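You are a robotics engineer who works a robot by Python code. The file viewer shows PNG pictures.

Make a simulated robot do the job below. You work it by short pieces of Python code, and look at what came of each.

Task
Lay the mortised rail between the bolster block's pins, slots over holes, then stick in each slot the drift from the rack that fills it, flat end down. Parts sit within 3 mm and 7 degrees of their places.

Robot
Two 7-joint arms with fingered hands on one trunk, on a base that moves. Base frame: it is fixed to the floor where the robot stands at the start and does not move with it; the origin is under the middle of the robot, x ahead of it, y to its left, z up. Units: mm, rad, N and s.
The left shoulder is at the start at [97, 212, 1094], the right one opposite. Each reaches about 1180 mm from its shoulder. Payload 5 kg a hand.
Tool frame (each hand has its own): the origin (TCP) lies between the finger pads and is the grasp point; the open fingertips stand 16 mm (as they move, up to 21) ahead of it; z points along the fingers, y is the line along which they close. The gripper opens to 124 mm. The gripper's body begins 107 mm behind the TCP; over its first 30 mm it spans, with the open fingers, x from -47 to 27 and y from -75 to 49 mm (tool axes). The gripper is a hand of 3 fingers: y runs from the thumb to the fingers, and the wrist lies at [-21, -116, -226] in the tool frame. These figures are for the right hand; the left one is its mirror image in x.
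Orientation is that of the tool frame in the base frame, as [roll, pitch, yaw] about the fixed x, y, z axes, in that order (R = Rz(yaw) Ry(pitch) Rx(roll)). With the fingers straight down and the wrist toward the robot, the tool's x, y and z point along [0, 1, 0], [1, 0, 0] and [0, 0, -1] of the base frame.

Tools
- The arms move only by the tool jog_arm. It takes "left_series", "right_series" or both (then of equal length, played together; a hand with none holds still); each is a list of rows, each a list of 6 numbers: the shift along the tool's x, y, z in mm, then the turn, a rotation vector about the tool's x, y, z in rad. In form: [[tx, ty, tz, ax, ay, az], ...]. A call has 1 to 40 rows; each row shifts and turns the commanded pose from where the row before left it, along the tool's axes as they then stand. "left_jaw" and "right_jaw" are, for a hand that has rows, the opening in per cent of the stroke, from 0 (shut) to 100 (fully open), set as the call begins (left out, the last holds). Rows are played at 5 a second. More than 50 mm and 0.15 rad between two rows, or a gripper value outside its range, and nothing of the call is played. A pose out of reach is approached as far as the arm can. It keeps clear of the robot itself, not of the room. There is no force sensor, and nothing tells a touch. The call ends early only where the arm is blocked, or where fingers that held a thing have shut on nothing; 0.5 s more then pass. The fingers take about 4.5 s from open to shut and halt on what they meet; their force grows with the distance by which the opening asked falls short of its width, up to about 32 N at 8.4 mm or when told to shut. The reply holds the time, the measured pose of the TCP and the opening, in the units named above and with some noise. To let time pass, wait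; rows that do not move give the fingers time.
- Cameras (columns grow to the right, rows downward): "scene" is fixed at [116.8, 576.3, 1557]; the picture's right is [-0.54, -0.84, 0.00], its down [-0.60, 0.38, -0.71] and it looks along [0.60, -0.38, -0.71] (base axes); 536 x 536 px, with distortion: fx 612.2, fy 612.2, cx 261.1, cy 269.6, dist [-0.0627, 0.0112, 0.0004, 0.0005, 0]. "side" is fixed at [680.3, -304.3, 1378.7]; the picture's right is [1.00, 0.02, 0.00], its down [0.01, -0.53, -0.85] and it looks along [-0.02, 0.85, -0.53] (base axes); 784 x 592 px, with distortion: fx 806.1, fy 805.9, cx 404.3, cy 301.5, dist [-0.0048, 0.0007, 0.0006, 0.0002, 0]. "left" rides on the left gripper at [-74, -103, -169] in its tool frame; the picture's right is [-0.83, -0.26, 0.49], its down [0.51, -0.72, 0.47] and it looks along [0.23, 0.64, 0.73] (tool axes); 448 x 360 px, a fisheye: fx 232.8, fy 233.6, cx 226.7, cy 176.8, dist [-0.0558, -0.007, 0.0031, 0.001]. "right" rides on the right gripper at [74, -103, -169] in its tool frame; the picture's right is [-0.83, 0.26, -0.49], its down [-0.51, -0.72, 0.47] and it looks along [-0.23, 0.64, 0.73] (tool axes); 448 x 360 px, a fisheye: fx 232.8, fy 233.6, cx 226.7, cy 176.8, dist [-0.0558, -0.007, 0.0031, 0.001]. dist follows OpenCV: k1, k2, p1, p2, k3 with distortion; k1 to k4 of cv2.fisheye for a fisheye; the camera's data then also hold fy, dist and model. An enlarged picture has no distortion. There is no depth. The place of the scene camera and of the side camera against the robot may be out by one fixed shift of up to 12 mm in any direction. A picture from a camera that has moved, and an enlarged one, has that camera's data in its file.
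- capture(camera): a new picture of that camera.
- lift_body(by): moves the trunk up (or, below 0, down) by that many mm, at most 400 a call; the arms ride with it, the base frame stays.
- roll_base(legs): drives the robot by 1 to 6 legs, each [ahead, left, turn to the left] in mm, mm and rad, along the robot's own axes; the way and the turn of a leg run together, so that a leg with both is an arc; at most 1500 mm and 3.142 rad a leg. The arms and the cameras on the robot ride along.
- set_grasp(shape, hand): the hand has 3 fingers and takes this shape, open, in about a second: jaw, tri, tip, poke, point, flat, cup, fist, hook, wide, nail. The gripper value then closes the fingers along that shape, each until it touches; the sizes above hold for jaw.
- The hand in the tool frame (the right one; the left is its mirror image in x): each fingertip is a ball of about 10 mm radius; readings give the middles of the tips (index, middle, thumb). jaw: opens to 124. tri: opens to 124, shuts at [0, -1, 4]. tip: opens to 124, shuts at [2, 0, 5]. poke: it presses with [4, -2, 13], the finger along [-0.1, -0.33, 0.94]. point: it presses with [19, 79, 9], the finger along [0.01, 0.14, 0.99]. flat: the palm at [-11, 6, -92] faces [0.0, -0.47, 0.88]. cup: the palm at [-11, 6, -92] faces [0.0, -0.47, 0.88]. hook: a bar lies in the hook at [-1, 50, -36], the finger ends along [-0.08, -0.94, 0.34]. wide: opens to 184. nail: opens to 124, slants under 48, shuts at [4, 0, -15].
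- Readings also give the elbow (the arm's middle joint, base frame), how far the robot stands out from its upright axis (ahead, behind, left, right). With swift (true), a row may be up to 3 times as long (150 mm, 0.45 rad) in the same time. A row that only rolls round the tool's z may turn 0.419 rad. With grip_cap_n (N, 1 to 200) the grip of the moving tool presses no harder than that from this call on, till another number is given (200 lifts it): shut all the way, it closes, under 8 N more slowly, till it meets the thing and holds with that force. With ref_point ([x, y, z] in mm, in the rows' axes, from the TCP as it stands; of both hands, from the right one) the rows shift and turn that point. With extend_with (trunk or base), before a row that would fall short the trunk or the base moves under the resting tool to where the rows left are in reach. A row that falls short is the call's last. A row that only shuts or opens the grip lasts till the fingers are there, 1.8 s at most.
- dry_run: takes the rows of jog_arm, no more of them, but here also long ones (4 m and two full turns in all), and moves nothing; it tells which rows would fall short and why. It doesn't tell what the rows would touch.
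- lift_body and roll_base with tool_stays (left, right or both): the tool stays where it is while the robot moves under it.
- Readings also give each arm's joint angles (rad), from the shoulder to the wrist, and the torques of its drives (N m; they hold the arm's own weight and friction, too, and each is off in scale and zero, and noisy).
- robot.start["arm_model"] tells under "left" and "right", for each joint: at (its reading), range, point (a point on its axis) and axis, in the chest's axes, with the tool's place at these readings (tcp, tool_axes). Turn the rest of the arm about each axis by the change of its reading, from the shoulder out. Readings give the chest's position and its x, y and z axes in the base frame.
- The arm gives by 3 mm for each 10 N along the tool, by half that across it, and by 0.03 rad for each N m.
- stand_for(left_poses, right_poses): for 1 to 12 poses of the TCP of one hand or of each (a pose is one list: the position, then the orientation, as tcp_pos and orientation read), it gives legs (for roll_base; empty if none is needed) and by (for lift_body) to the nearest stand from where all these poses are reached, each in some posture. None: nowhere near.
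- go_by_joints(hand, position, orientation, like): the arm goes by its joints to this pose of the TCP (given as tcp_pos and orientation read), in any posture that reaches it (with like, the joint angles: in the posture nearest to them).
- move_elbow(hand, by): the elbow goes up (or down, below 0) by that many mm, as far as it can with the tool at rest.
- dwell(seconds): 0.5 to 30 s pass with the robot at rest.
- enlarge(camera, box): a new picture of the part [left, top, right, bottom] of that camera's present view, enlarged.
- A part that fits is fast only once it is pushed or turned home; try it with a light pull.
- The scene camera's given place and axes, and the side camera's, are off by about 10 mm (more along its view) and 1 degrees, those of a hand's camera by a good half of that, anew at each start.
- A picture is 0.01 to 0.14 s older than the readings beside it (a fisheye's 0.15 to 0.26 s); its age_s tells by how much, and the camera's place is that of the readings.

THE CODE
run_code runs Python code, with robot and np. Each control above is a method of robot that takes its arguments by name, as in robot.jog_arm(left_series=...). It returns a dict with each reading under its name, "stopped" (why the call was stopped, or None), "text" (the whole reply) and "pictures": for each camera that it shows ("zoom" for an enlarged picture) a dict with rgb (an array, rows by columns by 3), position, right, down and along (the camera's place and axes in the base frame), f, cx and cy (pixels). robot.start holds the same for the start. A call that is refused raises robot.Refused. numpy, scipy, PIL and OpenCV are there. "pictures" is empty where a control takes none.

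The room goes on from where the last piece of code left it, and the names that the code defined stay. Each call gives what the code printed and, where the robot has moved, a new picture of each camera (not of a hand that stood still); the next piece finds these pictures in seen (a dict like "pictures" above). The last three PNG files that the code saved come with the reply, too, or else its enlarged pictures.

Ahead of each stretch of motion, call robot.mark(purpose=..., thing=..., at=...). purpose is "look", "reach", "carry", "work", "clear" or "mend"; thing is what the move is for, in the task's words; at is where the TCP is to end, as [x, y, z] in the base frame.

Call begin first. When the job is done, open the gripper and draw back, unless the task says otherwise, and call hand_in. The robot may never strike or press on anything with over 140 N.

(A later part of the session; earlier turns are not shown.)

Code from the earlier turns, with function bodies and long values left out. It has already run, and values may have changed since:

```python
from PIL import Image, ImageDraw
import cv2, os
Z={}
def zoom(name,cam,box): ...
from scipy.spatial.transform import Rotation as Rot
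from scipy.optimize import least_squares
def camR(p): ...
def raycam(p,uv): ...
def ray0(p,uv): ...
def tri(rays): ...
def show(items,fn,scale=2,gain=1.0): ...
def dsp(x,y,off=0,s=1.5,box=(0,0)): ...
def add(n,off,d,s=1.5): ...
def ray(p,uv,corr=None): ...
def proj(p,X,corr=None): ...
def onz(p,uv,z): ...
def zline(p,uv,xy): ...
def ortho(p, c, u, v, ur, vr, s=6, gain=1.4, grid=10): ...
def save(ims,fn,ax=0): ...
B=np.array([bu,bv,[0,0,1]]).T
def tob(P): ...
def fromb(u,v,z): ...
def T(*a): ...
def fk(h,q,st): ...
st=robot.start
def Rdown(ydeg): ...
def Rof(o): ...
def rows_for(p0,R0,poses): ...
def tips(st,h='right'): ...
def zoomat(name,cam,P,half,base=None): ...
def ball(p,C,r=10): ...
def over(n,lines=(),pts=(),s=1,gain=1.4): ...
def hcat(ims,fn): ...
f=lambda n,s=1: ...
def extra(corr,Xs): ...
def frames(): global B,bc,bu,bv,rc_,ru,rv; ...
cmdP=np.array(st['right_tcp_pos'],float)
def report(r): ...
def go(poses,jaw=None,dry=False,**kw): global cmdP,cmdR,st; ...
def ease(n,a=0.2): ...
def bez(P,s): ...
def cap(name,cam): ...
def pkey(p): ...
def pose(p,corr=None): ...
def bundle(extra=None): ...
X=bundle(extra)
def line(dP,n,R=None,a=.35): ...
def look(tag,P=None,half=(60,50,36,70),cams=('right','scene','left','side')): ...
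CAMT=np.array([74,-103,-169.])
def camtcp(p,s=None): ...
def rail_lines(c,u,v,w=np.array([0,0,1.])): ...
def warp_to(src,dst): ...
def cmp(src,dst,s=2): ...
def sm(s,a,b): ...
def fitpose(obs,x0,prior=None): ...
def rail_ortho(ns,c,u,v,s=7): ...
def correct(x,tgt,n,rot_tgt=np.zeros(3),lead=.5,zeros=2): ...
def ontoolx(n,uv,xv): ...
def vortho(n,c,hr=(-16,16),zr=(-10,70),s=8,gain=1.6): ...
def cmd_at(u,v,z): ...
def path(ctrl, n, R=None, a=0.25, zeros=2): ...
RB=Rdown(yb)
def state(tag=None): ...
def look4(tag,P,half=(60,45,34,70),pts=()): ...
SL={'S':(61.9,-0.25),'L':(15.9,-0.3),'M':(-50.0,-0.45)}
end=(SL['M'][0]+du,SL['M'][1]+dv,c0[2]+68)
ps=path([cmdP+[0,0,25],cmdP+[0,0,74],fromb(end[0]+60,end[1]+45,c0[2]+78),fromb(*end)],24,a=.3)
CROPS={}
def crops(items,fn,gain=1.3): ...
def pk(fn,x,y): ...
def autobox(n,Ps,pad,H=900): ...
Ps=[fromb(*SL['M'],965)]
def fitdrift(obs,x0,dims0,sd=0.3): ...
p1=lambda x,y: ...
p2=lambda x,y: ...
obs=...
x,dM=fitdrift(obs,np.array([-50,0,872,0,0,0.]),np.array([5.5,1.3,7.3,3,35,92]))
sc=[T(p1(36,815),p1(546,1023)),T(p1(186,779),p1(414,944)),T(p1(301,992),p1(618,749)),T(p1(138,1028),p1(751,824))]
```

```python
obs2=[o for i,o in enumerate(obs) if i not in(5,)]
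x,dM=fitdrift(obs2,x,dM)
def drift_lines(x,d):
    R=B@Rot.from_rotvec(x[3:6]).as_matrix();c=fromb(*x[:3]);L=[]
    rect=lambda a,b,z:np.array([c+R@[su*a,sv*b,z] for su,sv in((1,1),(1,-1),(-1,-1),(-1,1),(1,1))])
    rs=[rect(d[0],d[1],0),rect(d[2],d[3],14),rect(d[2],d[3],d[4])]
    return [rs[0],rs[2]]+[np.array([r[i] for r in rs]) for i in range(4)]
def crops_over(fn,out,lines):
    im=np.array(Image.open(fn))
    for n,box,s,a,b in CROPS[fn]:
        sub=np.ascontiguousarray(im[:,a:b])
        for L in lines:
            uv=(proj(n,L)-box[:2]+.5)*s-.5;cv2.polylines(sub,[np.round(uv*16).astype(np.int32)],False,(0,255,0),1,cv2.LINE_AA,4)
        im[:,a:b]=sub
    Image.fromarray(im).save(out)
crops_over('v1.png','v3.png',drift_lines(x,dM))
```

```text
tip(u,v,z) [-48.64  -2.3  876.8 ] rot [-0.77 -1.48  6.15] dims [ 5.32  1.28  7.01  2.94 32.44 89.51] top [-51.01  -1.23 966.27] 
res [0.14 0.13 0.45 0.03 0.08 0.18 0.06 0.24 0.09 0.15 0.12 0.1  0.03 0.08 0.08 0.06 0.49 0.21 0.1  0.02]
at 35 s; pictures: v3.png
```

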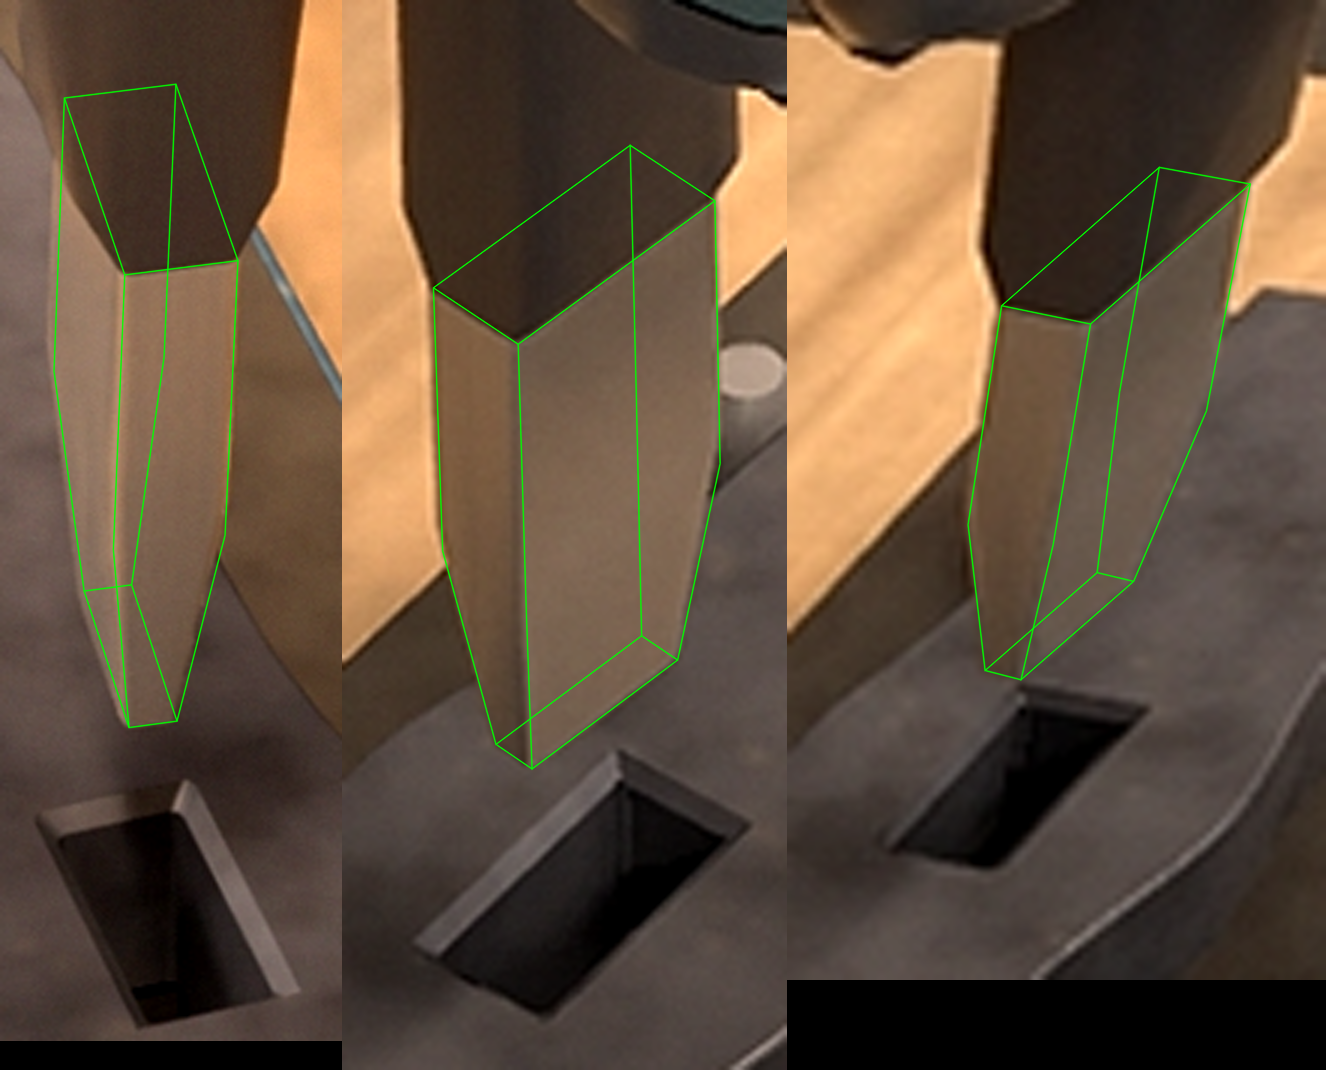

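```python
SL['M']=(-50.05,-0.52);ZR=860.3
x[5]=np.radians(5.7)
r=go(correct(x,(*SL['M'],857.5),6,lead=.6))
def look_drift(tag,sl,ztip,L=89.5):
    zoomat(tag+'_side','side',[fromb(*sl,ztip+L/2-3)],66);zoomat(tag+'_scene','scene',[fromb(*sl,ztip+L/2-3)],45);zoomat(tag+'_left','left',[fromb(*sl,ztip+L/2-10)],30)
    Ps=[fromb(*sl,858),fromb(*sl,max(ztip+36,885))]
    crops([autobox(tag+'_side',Ps,60,1000),autobox(tag+'_scene',Ps,42,1000),autobox(tag+'_left',Ps,32,900)],'v1.png',gain=1.1)
    Ps=[fromb(*sl,ztip+L)]
    crops([autobox(tag+'_side',Ps,62,500),autobox(tag+'_scene',Ps,42,500),autobox(tag+'_left',Ps,36,500)],'v2.png')
    state()
look_drift('d4',SL['M'],857.5)
crops_over('v1.png','v3.png',drift_lines(np.r_[SL['M'],857.5,0,0,0],dM))
```

```text
rows 8 max 4.3 0.038
t 36.3 stopped None tcp [657.5 267.4 932.5] err [-0.33  1.75  1.31] roterr deg [ 0.04 -0.02 -0.16]
 gap 3.2 [[9.4, 5.2, 4.4], [-15.3, 11.4, 3.9], [0.5, -14.0, 2.5]] 
 q [2.295, 0.141, -1.536, 1.822, 1.047, -1.395, 1.262] tau [31.94, 0.08, 21.89, -2.08, -1.52, 0.57, 0.23] elbow [574.7, -243.3, 1143.5] chest [81.5, 0.9, 1106.7] [1.4, -0.7, 0.002]
tips  [[-34.49   1.68 927.92]
 [-58.45  10.22 929.14]
 [-45.15 -16.6  929.81]]
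tcp: fk [-44.5   -1.58 933.36] read [-44.23  -2.66 932.5 ] cmd [-45.98  -2.98 931.19]
at 36 s; pictures: scene, right, side, v1.png, v2.png, v3.png
```

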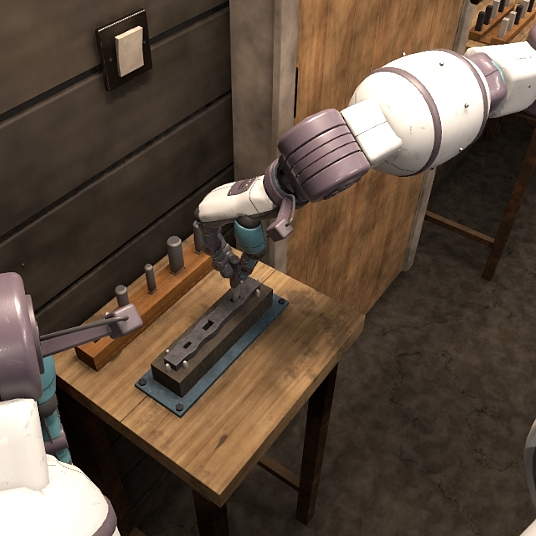

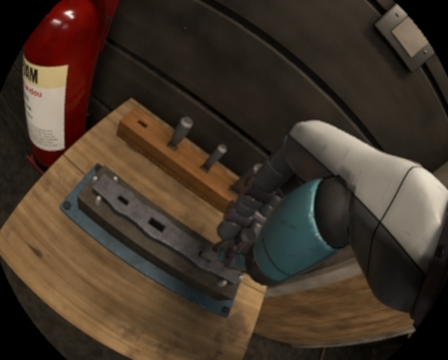

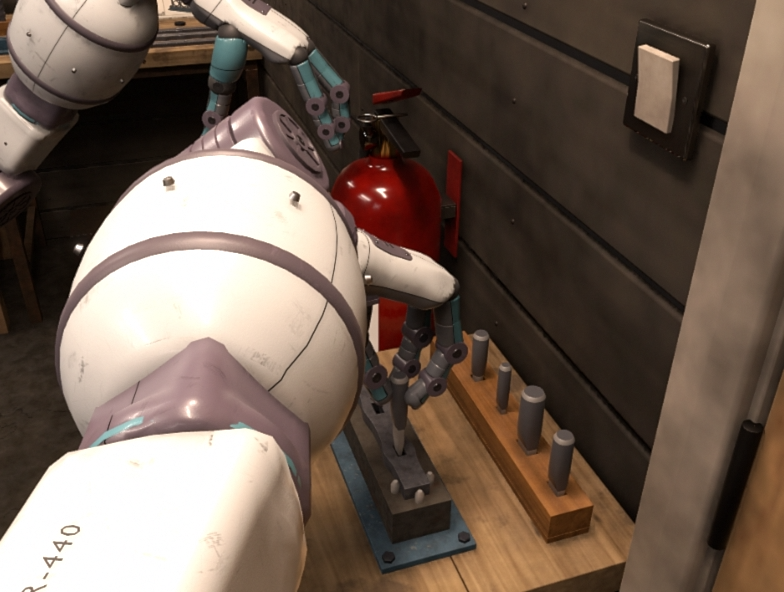

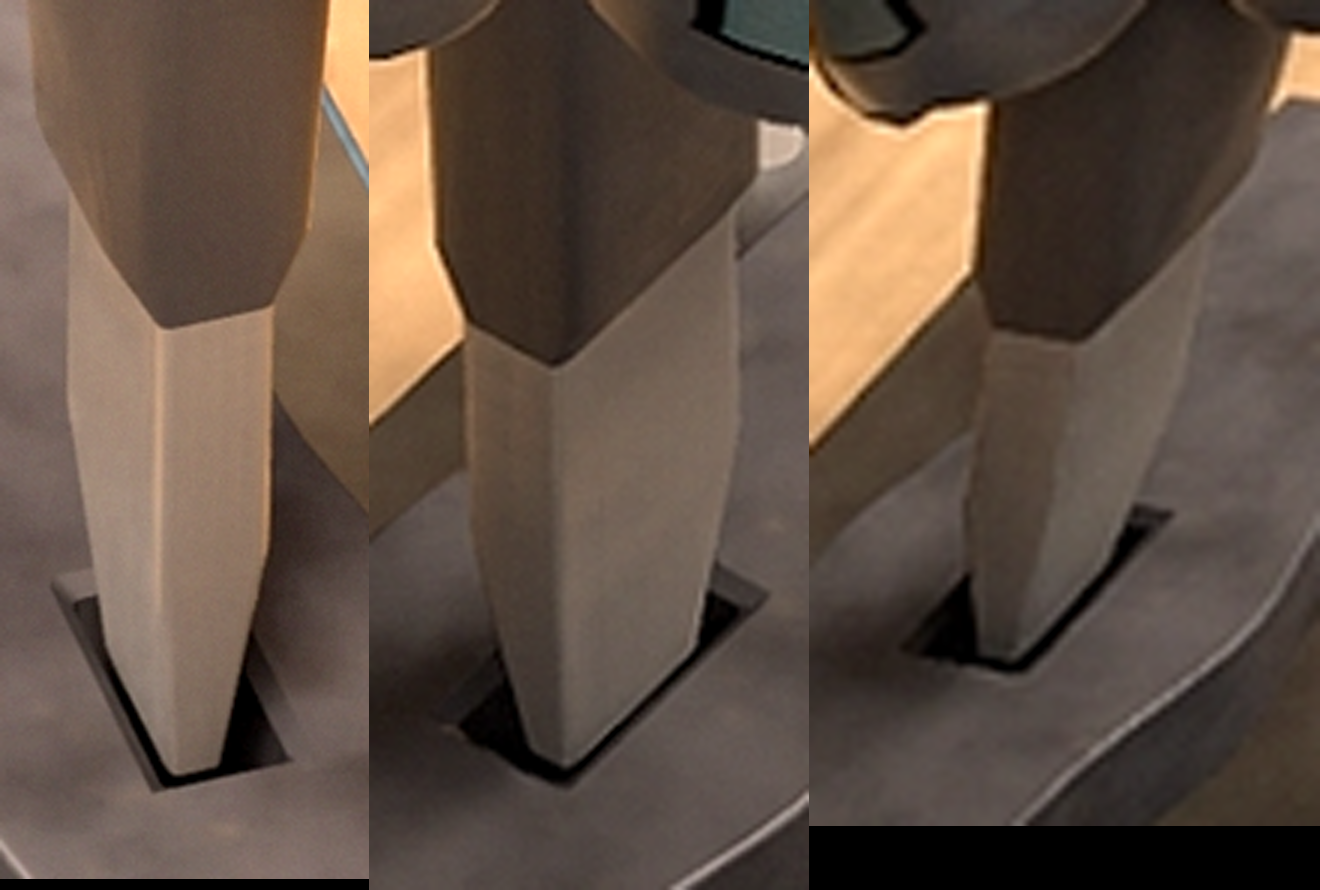

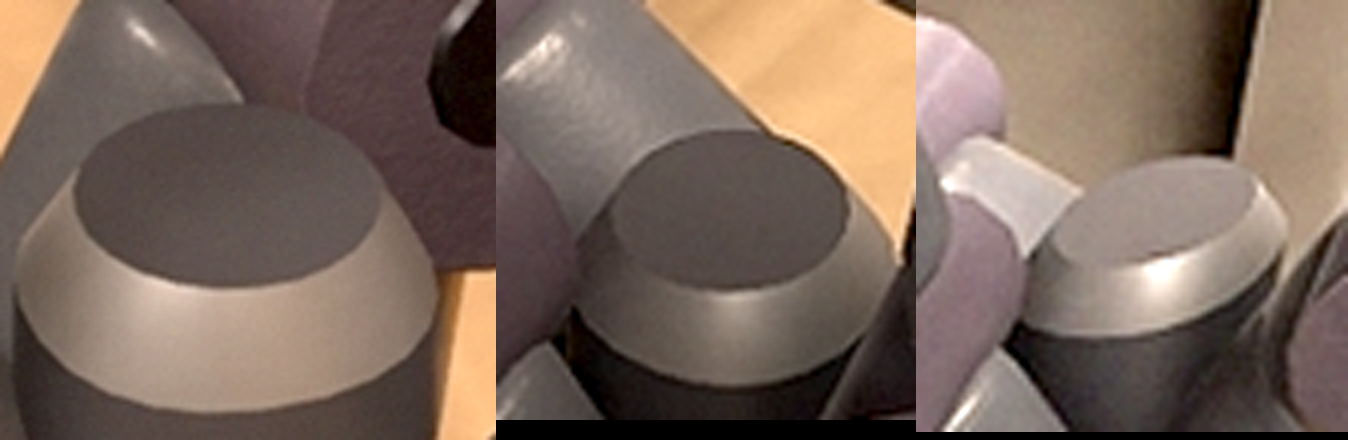

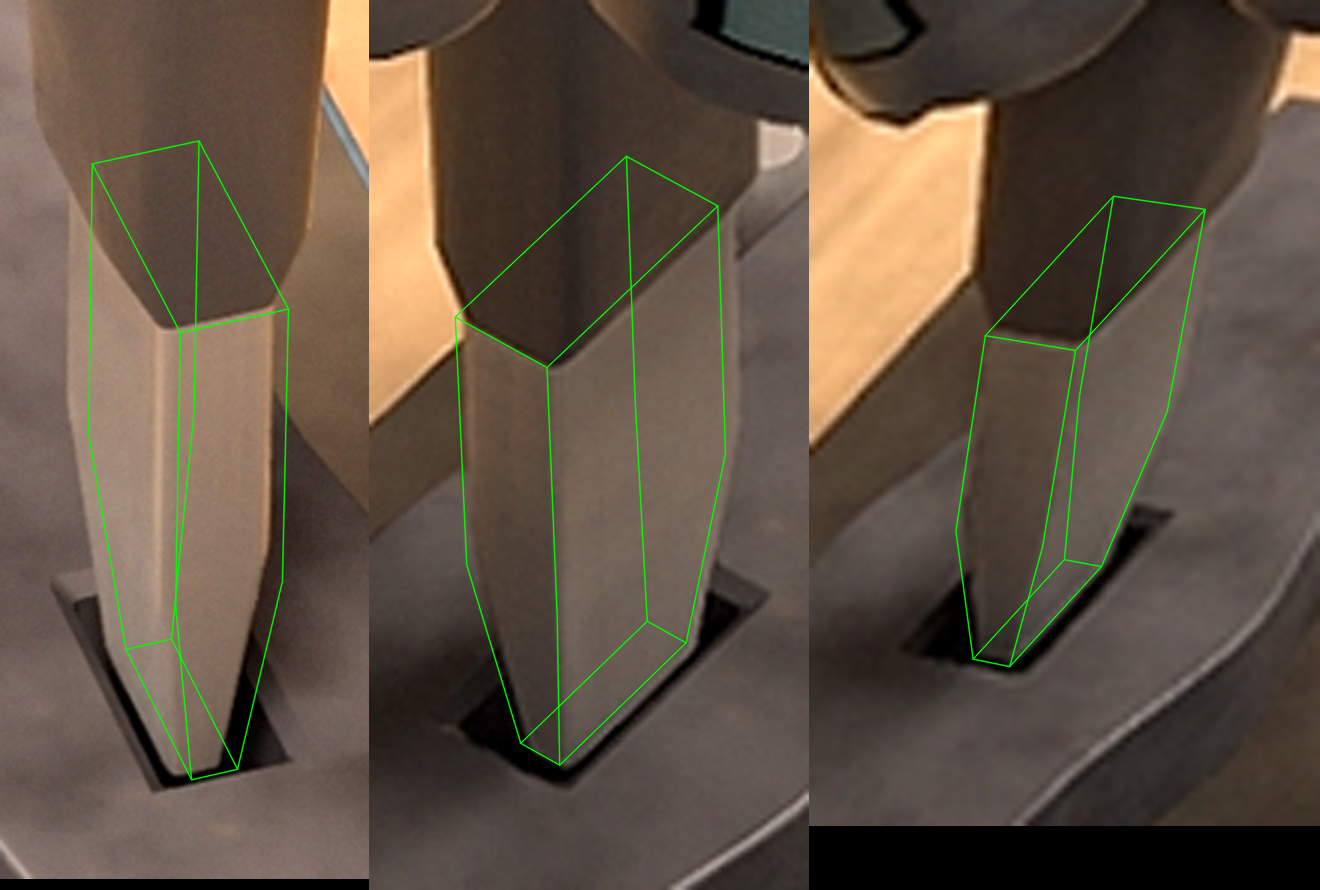

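```python
obs=[(p1(173,776),'t--'),(p1(219,767),'t-+'),(p1(163,330),'s--'),(p1(272,305),'s-+'),
(p1(566,768),'t+-'),(p1(529,748),'t++'),(p1(696,644),'t--'),(p1(555,367),'s+-'),(p1(465,318),'s++'),
(p1(1017,660),'t+-'),(p1(980,654),'t++'),(p1(1078,344),'s+-'),(p1(990,329),'s++'),
(p2(228,196),'top'),(p2(730,209),'top'),(p2(1154,210),'top')]
x,_=fitdrift(obs,np.r_[SL['M'],857.5,0,0,0],dM)
x[3:]*=0.6
if np.abs(np.degrees(x[3:])).max()<2:
    robot.mark(purpose='work',thing='medium drift',at=[float(v) for v in cmdP+[0,0,827.3-x[2]]])
    r=go(correct(x,(*SL['M'],827.3),8,lead=.25))
    look_drift('d5',SL['M'],827.5)
    crops_over('v1.png','v3.png',drift_lines(np.r_[SL['M'],827.5,0,0,0],dM))
```

```text
tip(u,v,z) [-49.89  -1.34 857.96] rot [ 0.09 -0.28  1.06] dims [ 5.41  1.22  7.26  2.92 32.66 89.55] top [-50.33  -1.48 947.51] 
res [0.11 0.06 0.05 0.09 0.05 0.12 0.09 0.08 0.15 0.22 0.19 0.23 0.2  0.16 0.04 0.2 ]
rows 10 max 5.1 0.006
t 38.5 stopped None tcp [658.1 266.9 901.1] err [-0.5   0.91  0.58] roterr deg [ 0.27  0.02 -0.28]
 gap 4.0 [[7.3, 5.8, 3.7], [-15.7, 11.3, 5.7], [0.5, -14.0, 2.5]] 
 q [2.265, 0.143, -1.571, 1.827, 1.007, -1.365, 1.272] tau [33.18, 0.02, 22.3, -1.36, -1.67, 0.58, -0.04] elbow [573.6, -245.2, 1127.4] chest [81.6, -1.0, 1104.5] [1.4, -0.7, 0.002]
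tips  [[-37.13   2.78 897.29]
 [-59.46  10.7  895.94]
 [-45.96 -16.21 898.41]]
tcp: fk [-46.46  -1.57 900.25] read [-44.92  -2.28 901.1 ] cmd [-45.95  -2.14 900.52]
at 39 s; pictures: scene, right, side, v1.png, v2.png, v3.png
```

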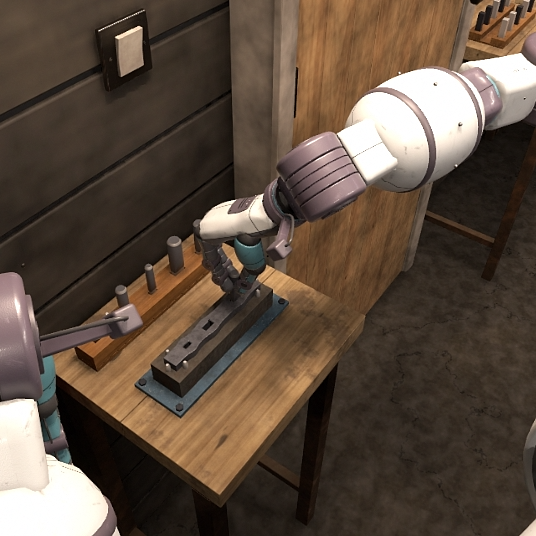

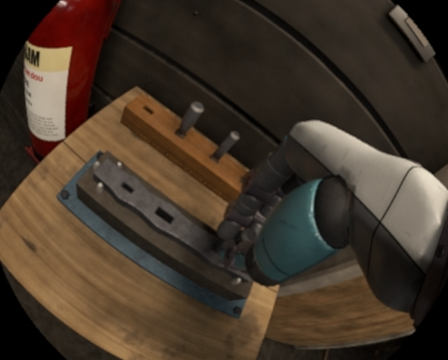

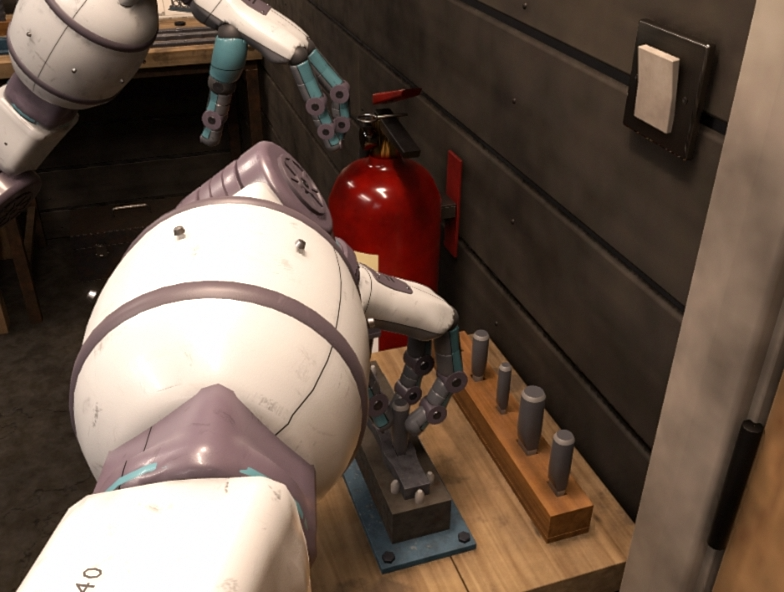

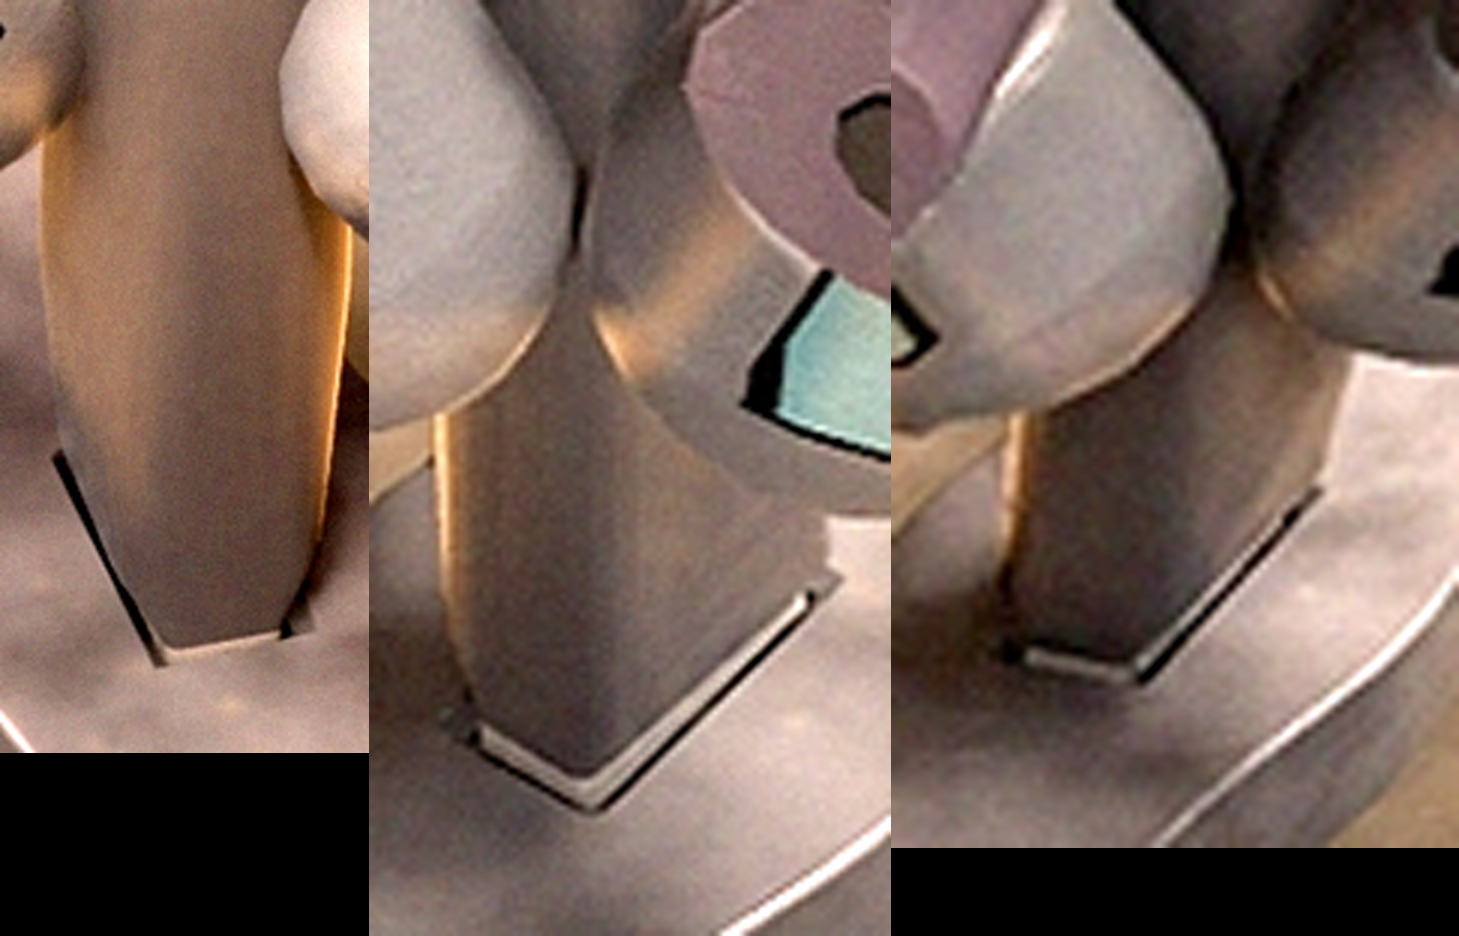

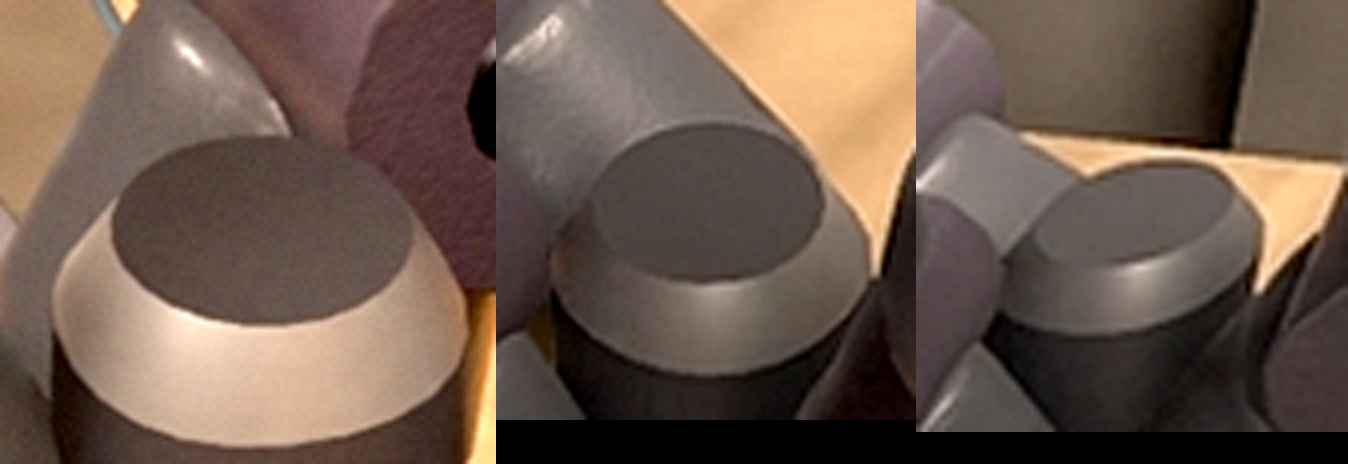

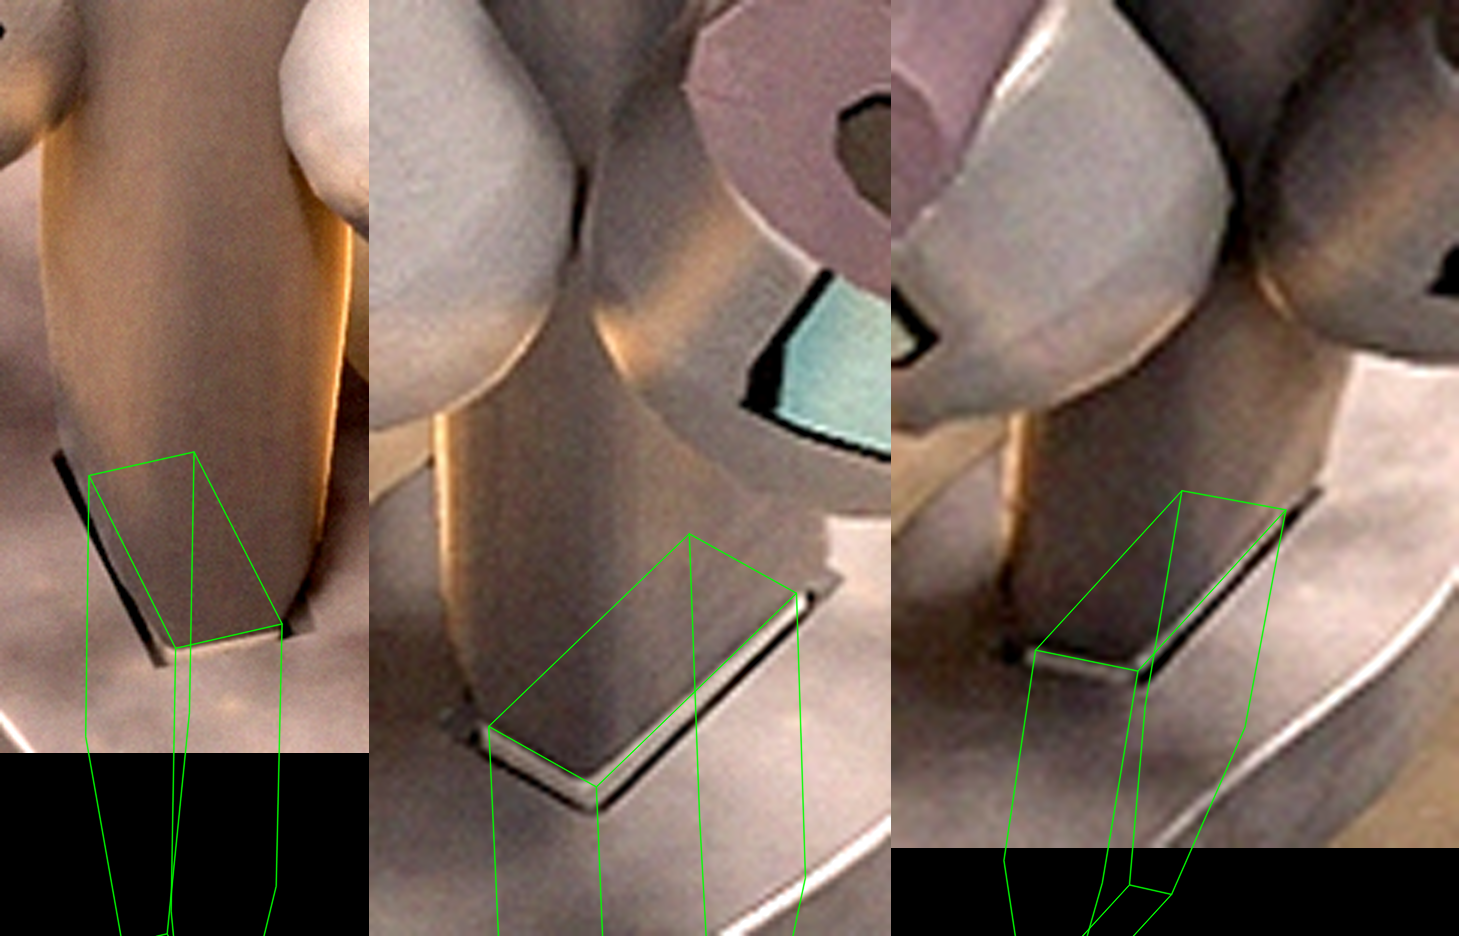

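```python
print('top before',T(p2(262,231),p2(707,203),p2(1134,212))[1:])
ps=line([0,0,-4.5],3);r=go(ps+[ps[-1]]*2)
look_drift('d6',SL['M'],825.5)
```

```text
top before (array([-50.6 ,  -0.06, 916.99]), array([0.2 , 0.07, 0.18]))
rows 5 max 1.9 0.0
t 39.6 stopped None tcp [658.5 265.2 900.5] err [-0.1  -0.79  4.48] roterr deg [0.   0.28 0.17]
 gap 4.3 [[8.0, 4.9, 4.3], [-14.7, 11.3, 5.3], [0.5, -14.0, 2.5]] 
 q [2.264, 0.143, -1.573, 1.824, 1.011, -1.363, 1.26] tau [29.88, -2.26, 18.0, -0.41, -0.77, 0.09, 0.02] elbow [574.2, -243.9, 1127.2] chest [81.3, -1.1, 1104.5] [1.4, -0.7, 0.002]
tips  [[-38.26   1.49 896.02]
 [-60.1   10.43 895.67]
 [-47.8  -16.46 897.9 ]]
tcp: fk [-47.43  -1.76 898.4 ] read [-46.65  -2.51 900.5 ] cmd [-45.95  -2.14 896.02]
at 40 s; pictures: scene, side, v1.png, v2.png
```

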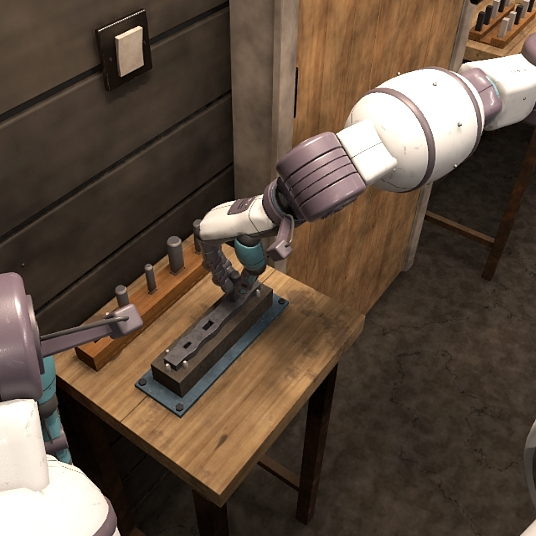

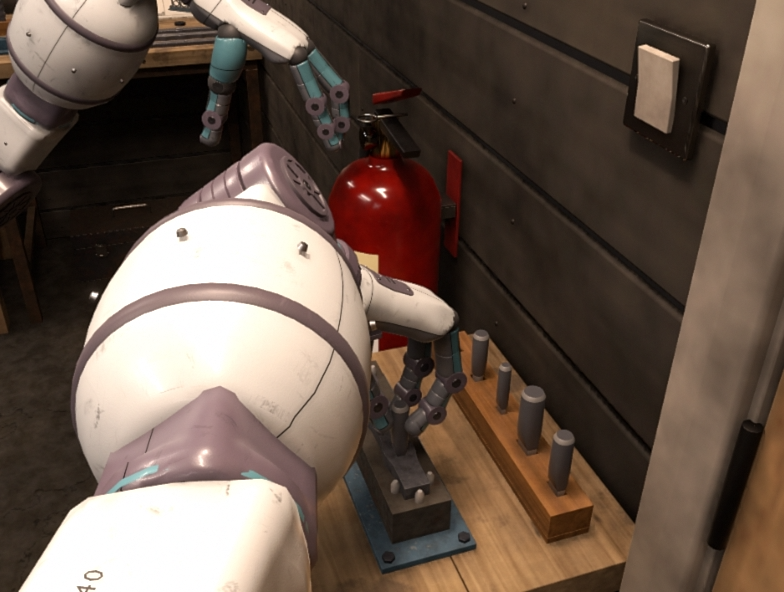

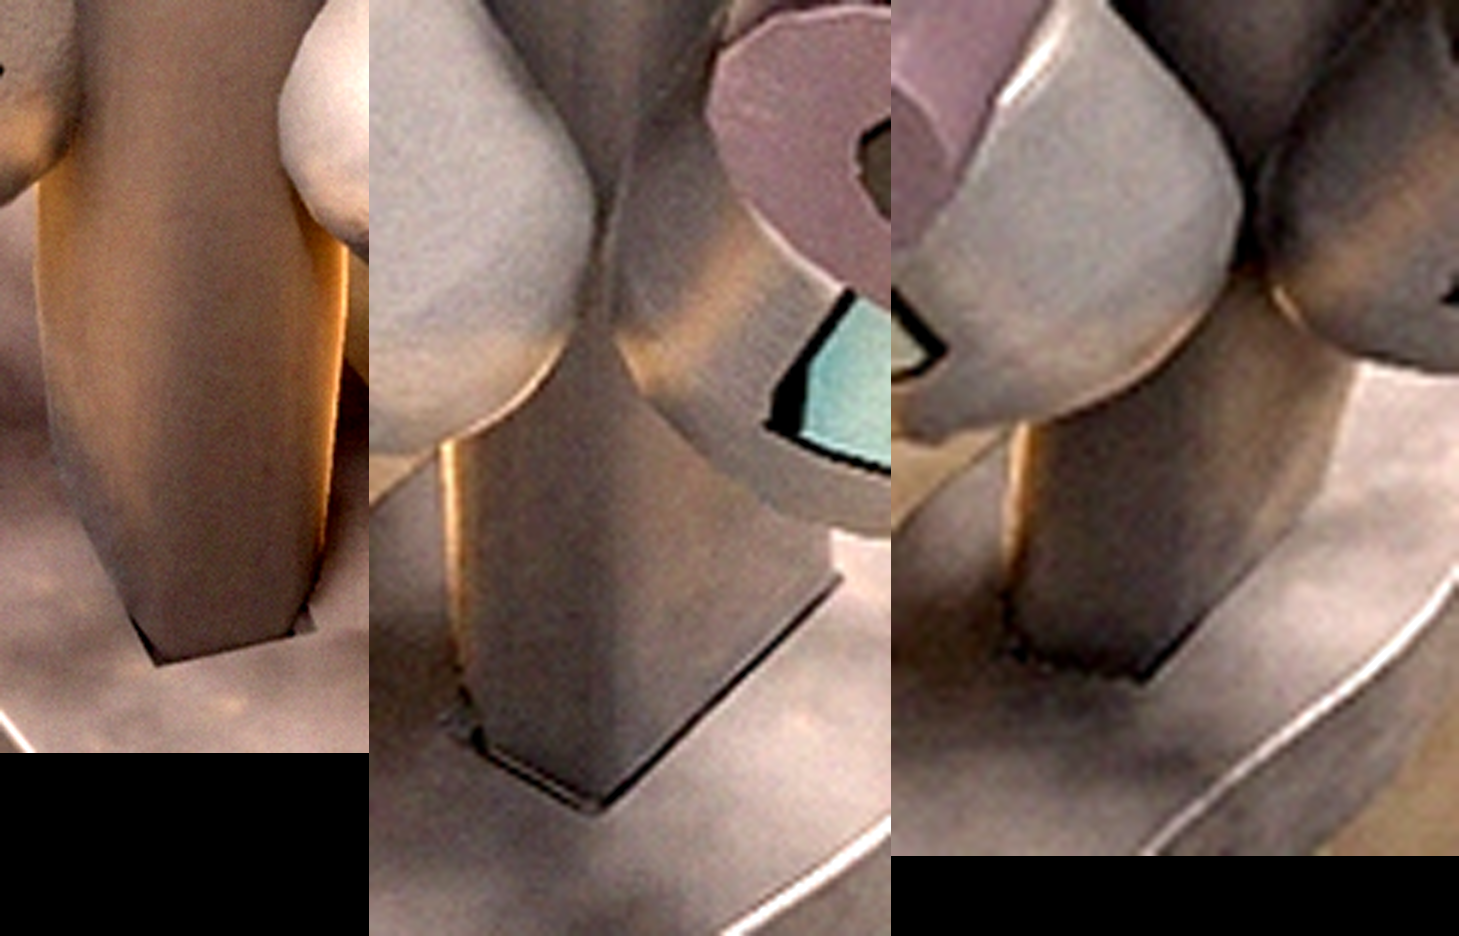

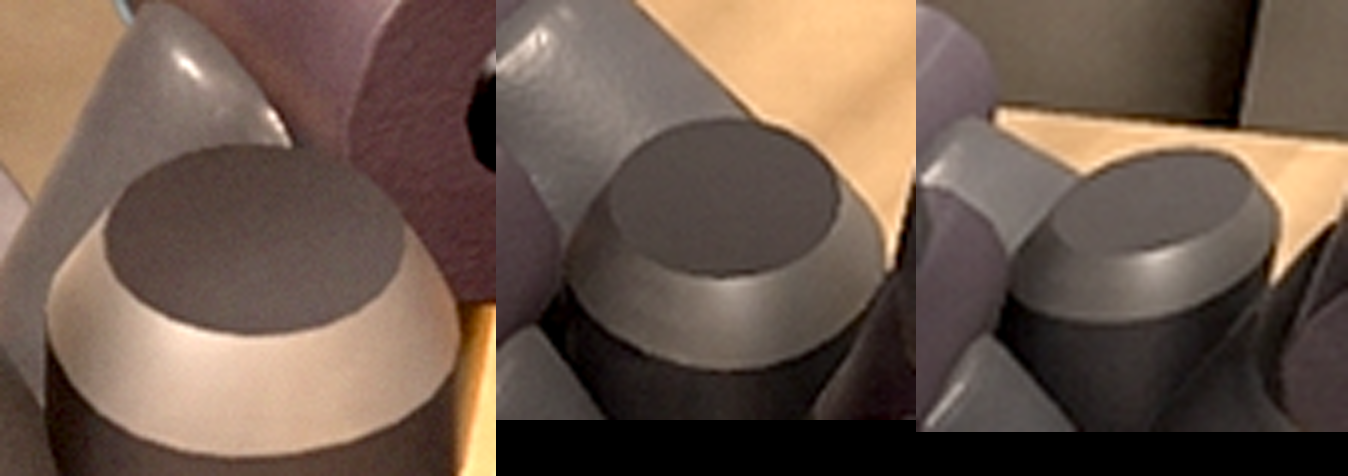

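```python
print('top now',T(p2(256,240),p2(724,198),p2(1153,200))[1:])
OFF=np.array([0.7,1.2,-0.3])
gD=(-119.5+3.5,129.8-1.3,884.5)
up=line([0,0,3],2)
robot.mark(purpose='clear',thing='medium drift',at=[float(v) for v in cmdP+[0,0,3]])
r=go(up+[up[-1]],jaw=24)
if r['right_finger_gap']>26:
    ps=path([cmdP+[0,0,20],cmdP+[0,0,52],cmd_at(gD[0],gD[1],948),cmd_at(gD[0],gD[1],912),cmd_at(*gD)],16,RB)
    print(np.array([tob(p) for p,_ in ps]))
    if go(ps,dry=True):
        robot.mark(purpose='reach',thing='large drift',at=[float(v) for v in fromb(*gD)])
        r=go(ps)
        look4('e1',X['D5']-[0,0,25],pts=tips(st))
```

```text
top now (array([-51.23,  -0.74, 915.69]), array([0.13, 0.25, 0.27]))
rows 3 max 1.5 0.0
t 40.7 stopped None tcp [658.5 265.1 900.4] err [-0.1  -0.89  1.38] roterr deg [-0.15  0.32  0.22]
 gap 21.2 [[7.7, 16.6, 3.5], [-15.0, 19.9, 5.3], [0.4, -23.6, 3.9]] 
 q [2.264, 0.141, -1.571, 1.822, 1.012, -1.363, 1.258] tau [32.12, 0.63, 21.94, -0.39, -1.19, 0.57, 0.14] elbow [574.2, -243.9, 1127.2] chest [81.6, -1.1, 1104.5] [1.4, -0.7, 0.002]
at 41 s; pictures: scene, right, side
```

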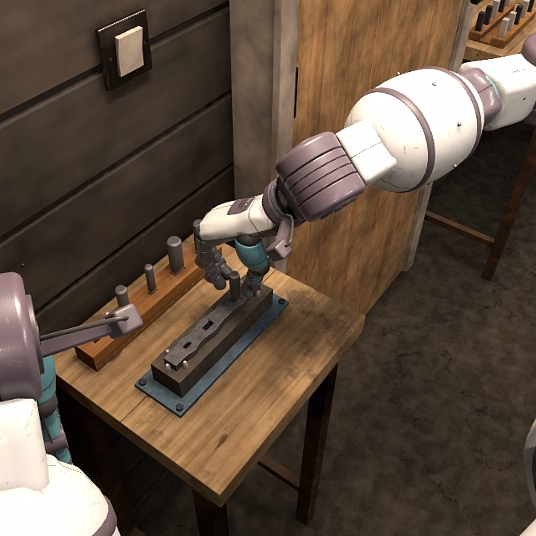

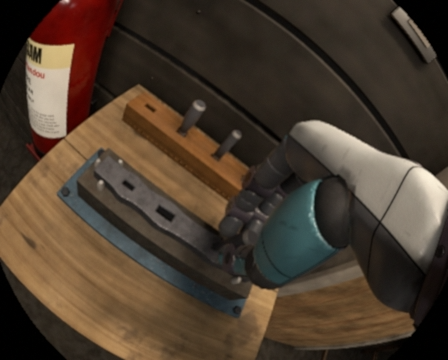

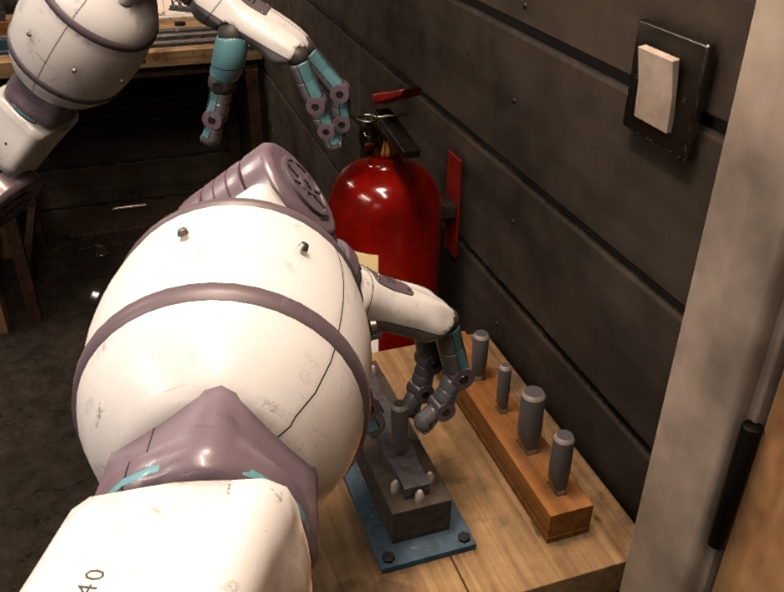

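```python
ps=path([cmdP+[0,0,20],cmdP+[0,0,52],cmd_at(gD[0],gD[1],946),cmd_at(gD[0],gD[1],912),cmd_at(*gD)],15,RB)
A=np.array([tob(p) for p,_ in ps]);print(A)
assert A[(A[:,1]>3)&(A[:,1]<60),2].min()>938
if go(ps,dry=True):
    robot.mark(purpose='reach',thing='large drift',at=[float(v) for v in fromb(*gD)])
    r=go(ps)
    look4('e1',X['D5']-[0,0,25],pts=tips(st))
```

```text
[[ -45.95   -2.14  903.06]
 [ -45.95   -2.14  914.48]
 [ -45.95   -2.14  931.31]
 [ -51.22    7.51  944.63]
 [ -60.38   24.27  947.97]
 [ -69.69   41.3   948.91]
 [ -79.01   58.35  948.8 ]
 [ -88.33   75.39  948.01]
 [ -97.61   92.38  946.37]
 [-106.8   109.19  943.19]
 [-115.27  124.69  935.54]
 [-116.7   127.3   917.09]
 [-116.7   127.3   900.26]
 [-116.7   127.3   888.84]
 [-116.7   127.3   884.8 ]
 [-116.7   127.3   884.8 ]
 [-116.7   127.3   884.8 ]]
rows 17 max 19.4 0.016
every row is in reach
right fingertips at the last pose, as now bent (base frame): [[825.0, 263.0, 881.0], [835.0, 242.0, 881.0], [781.0, 237.0, 882.0]]
rows 17 max 19.4 0.016
t 44.3 stopped None tcp [803.9 245.4 884.5] err [-0.92 -1.09 -0.3 ] roterr deg [-0.16  0.1   0.14]
 gap 29.7 [[8.0, 23.7, 4.9], [-15.2, 24.7, 5.0], [0.5, -25.8, 4.0]] 
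 q [2.213, 0.131, -1.564, 1.487, 1.031, -1.244, 1.075] tau [36.01, -1.49, 21.02, 0.7, -1.18, 0.88, 0.21] elbow [577.1, -240.2, 1102.5] chest [81.7, -0.5, 1106.2] [1.4, -0.7, 0.002]
tips  [[-109.34  149.72  879.52]
 [-132.54  150.77  879.47]
 [-116.96  100.24  880.57]]
tcp: fk [-117.78  127.89  882.91] read [-117.39  126.05  884.5 ] cmd [-116.7  127.3  884.8]
at 45 s; pictures: scene, right, side, v1.png, v2.png
```

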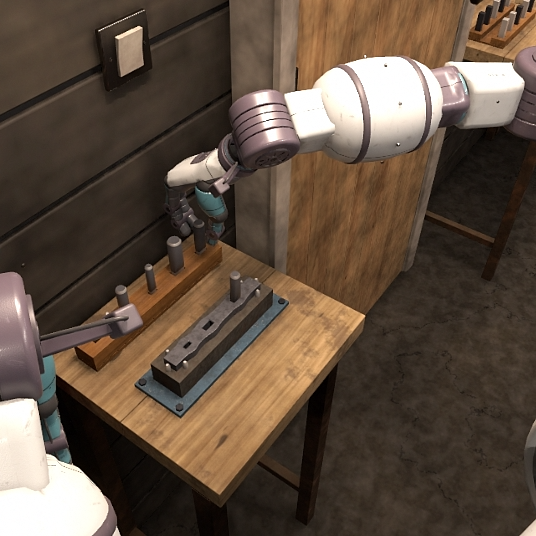

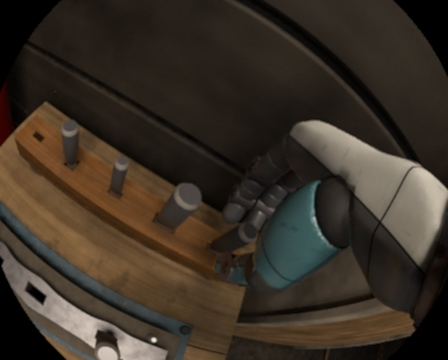

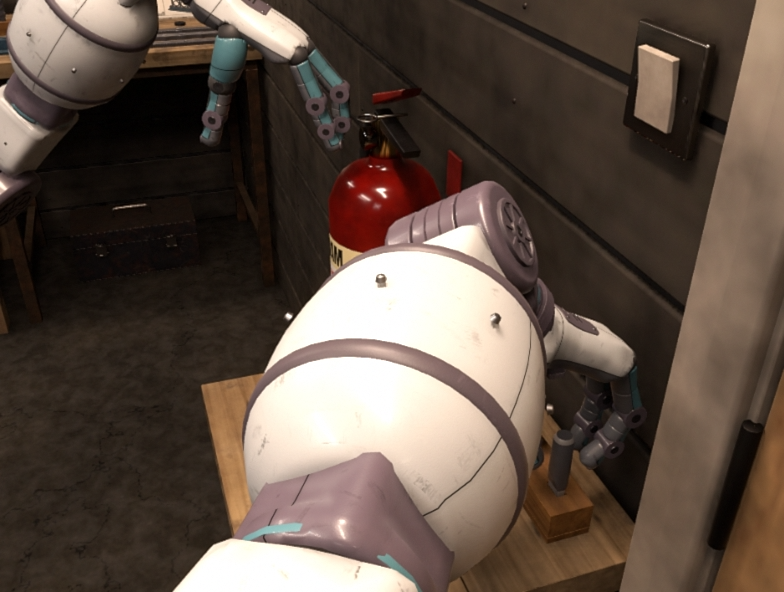

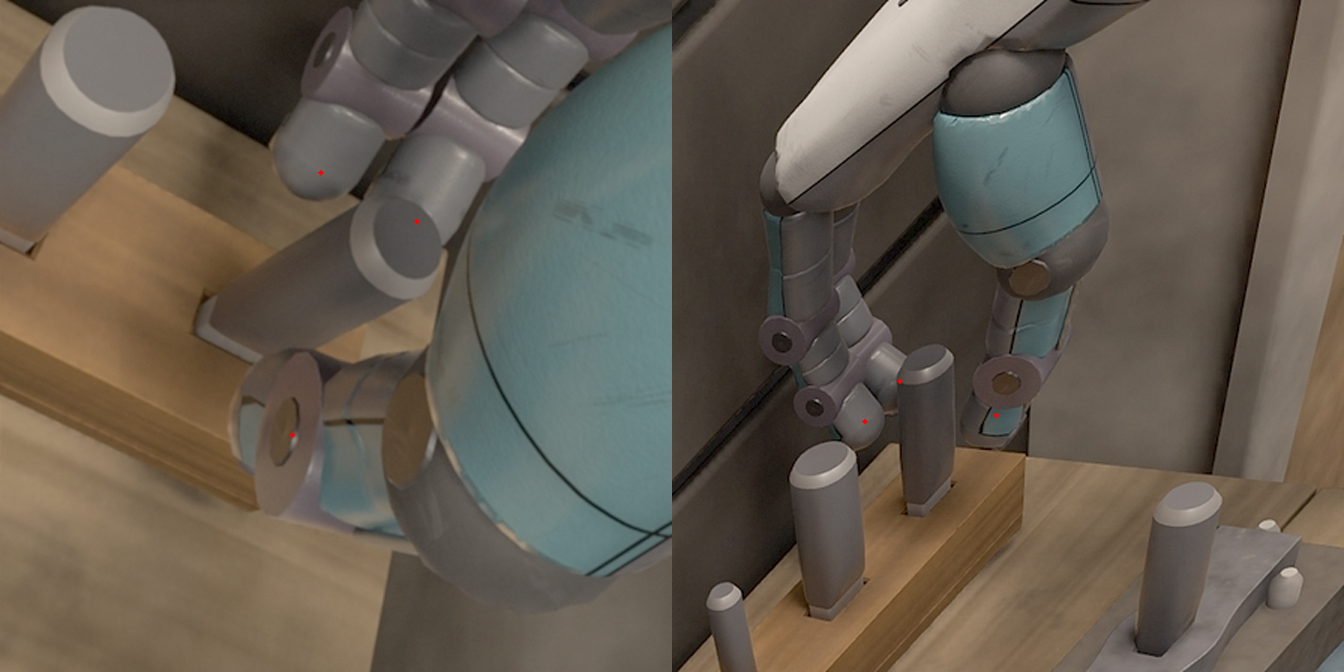

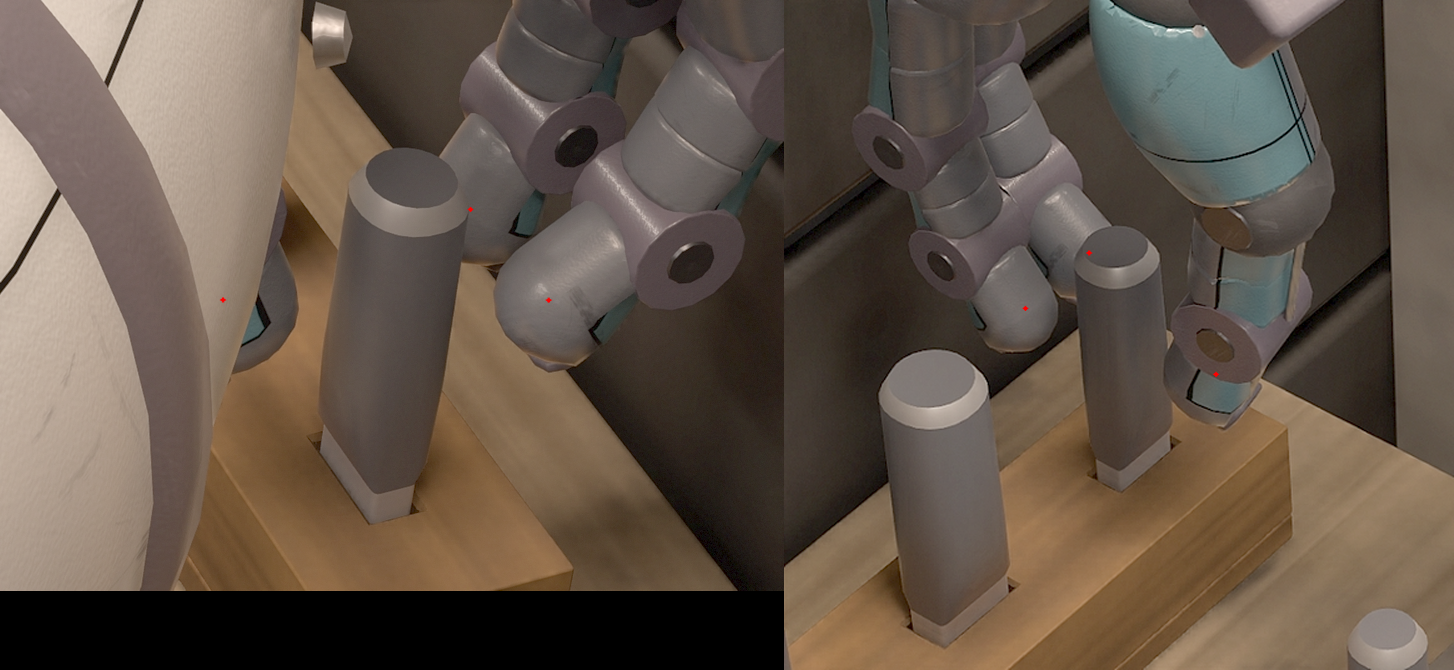

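```python
def rel(n,uv,Rtool,zt):
    p=Z[n];o,d=ray(n,uv);o=Rtool.T@(o-np.array(p['position']))+CAMT;d=Rtool.T@d;return o+d*(zt-o[2])/d[2]
a1=rel('d1_right',dsp(398,234),RB,-16);a5=rel('e1_right',dsp(406,238),RB,-16);print(a1,a5)
print(T(('e1_scene',dsp(1016,310,784,1.25)),('e1_left',dsp(857,424,672)),('e1_side',(482,212)))[1:])
print(tob(camtcp(Z['e1_R'])))
```

```text
[ -4.63   2.76 -16.  ] [ -3.83   5.37 -16.  ]
(array([-108.97,  152.55,  877.94]), array([0.29, 0.48, 0.19]))
[-116.42  127.72  882.98]
at 45 s; pictures: none, as the robot has not moved
```

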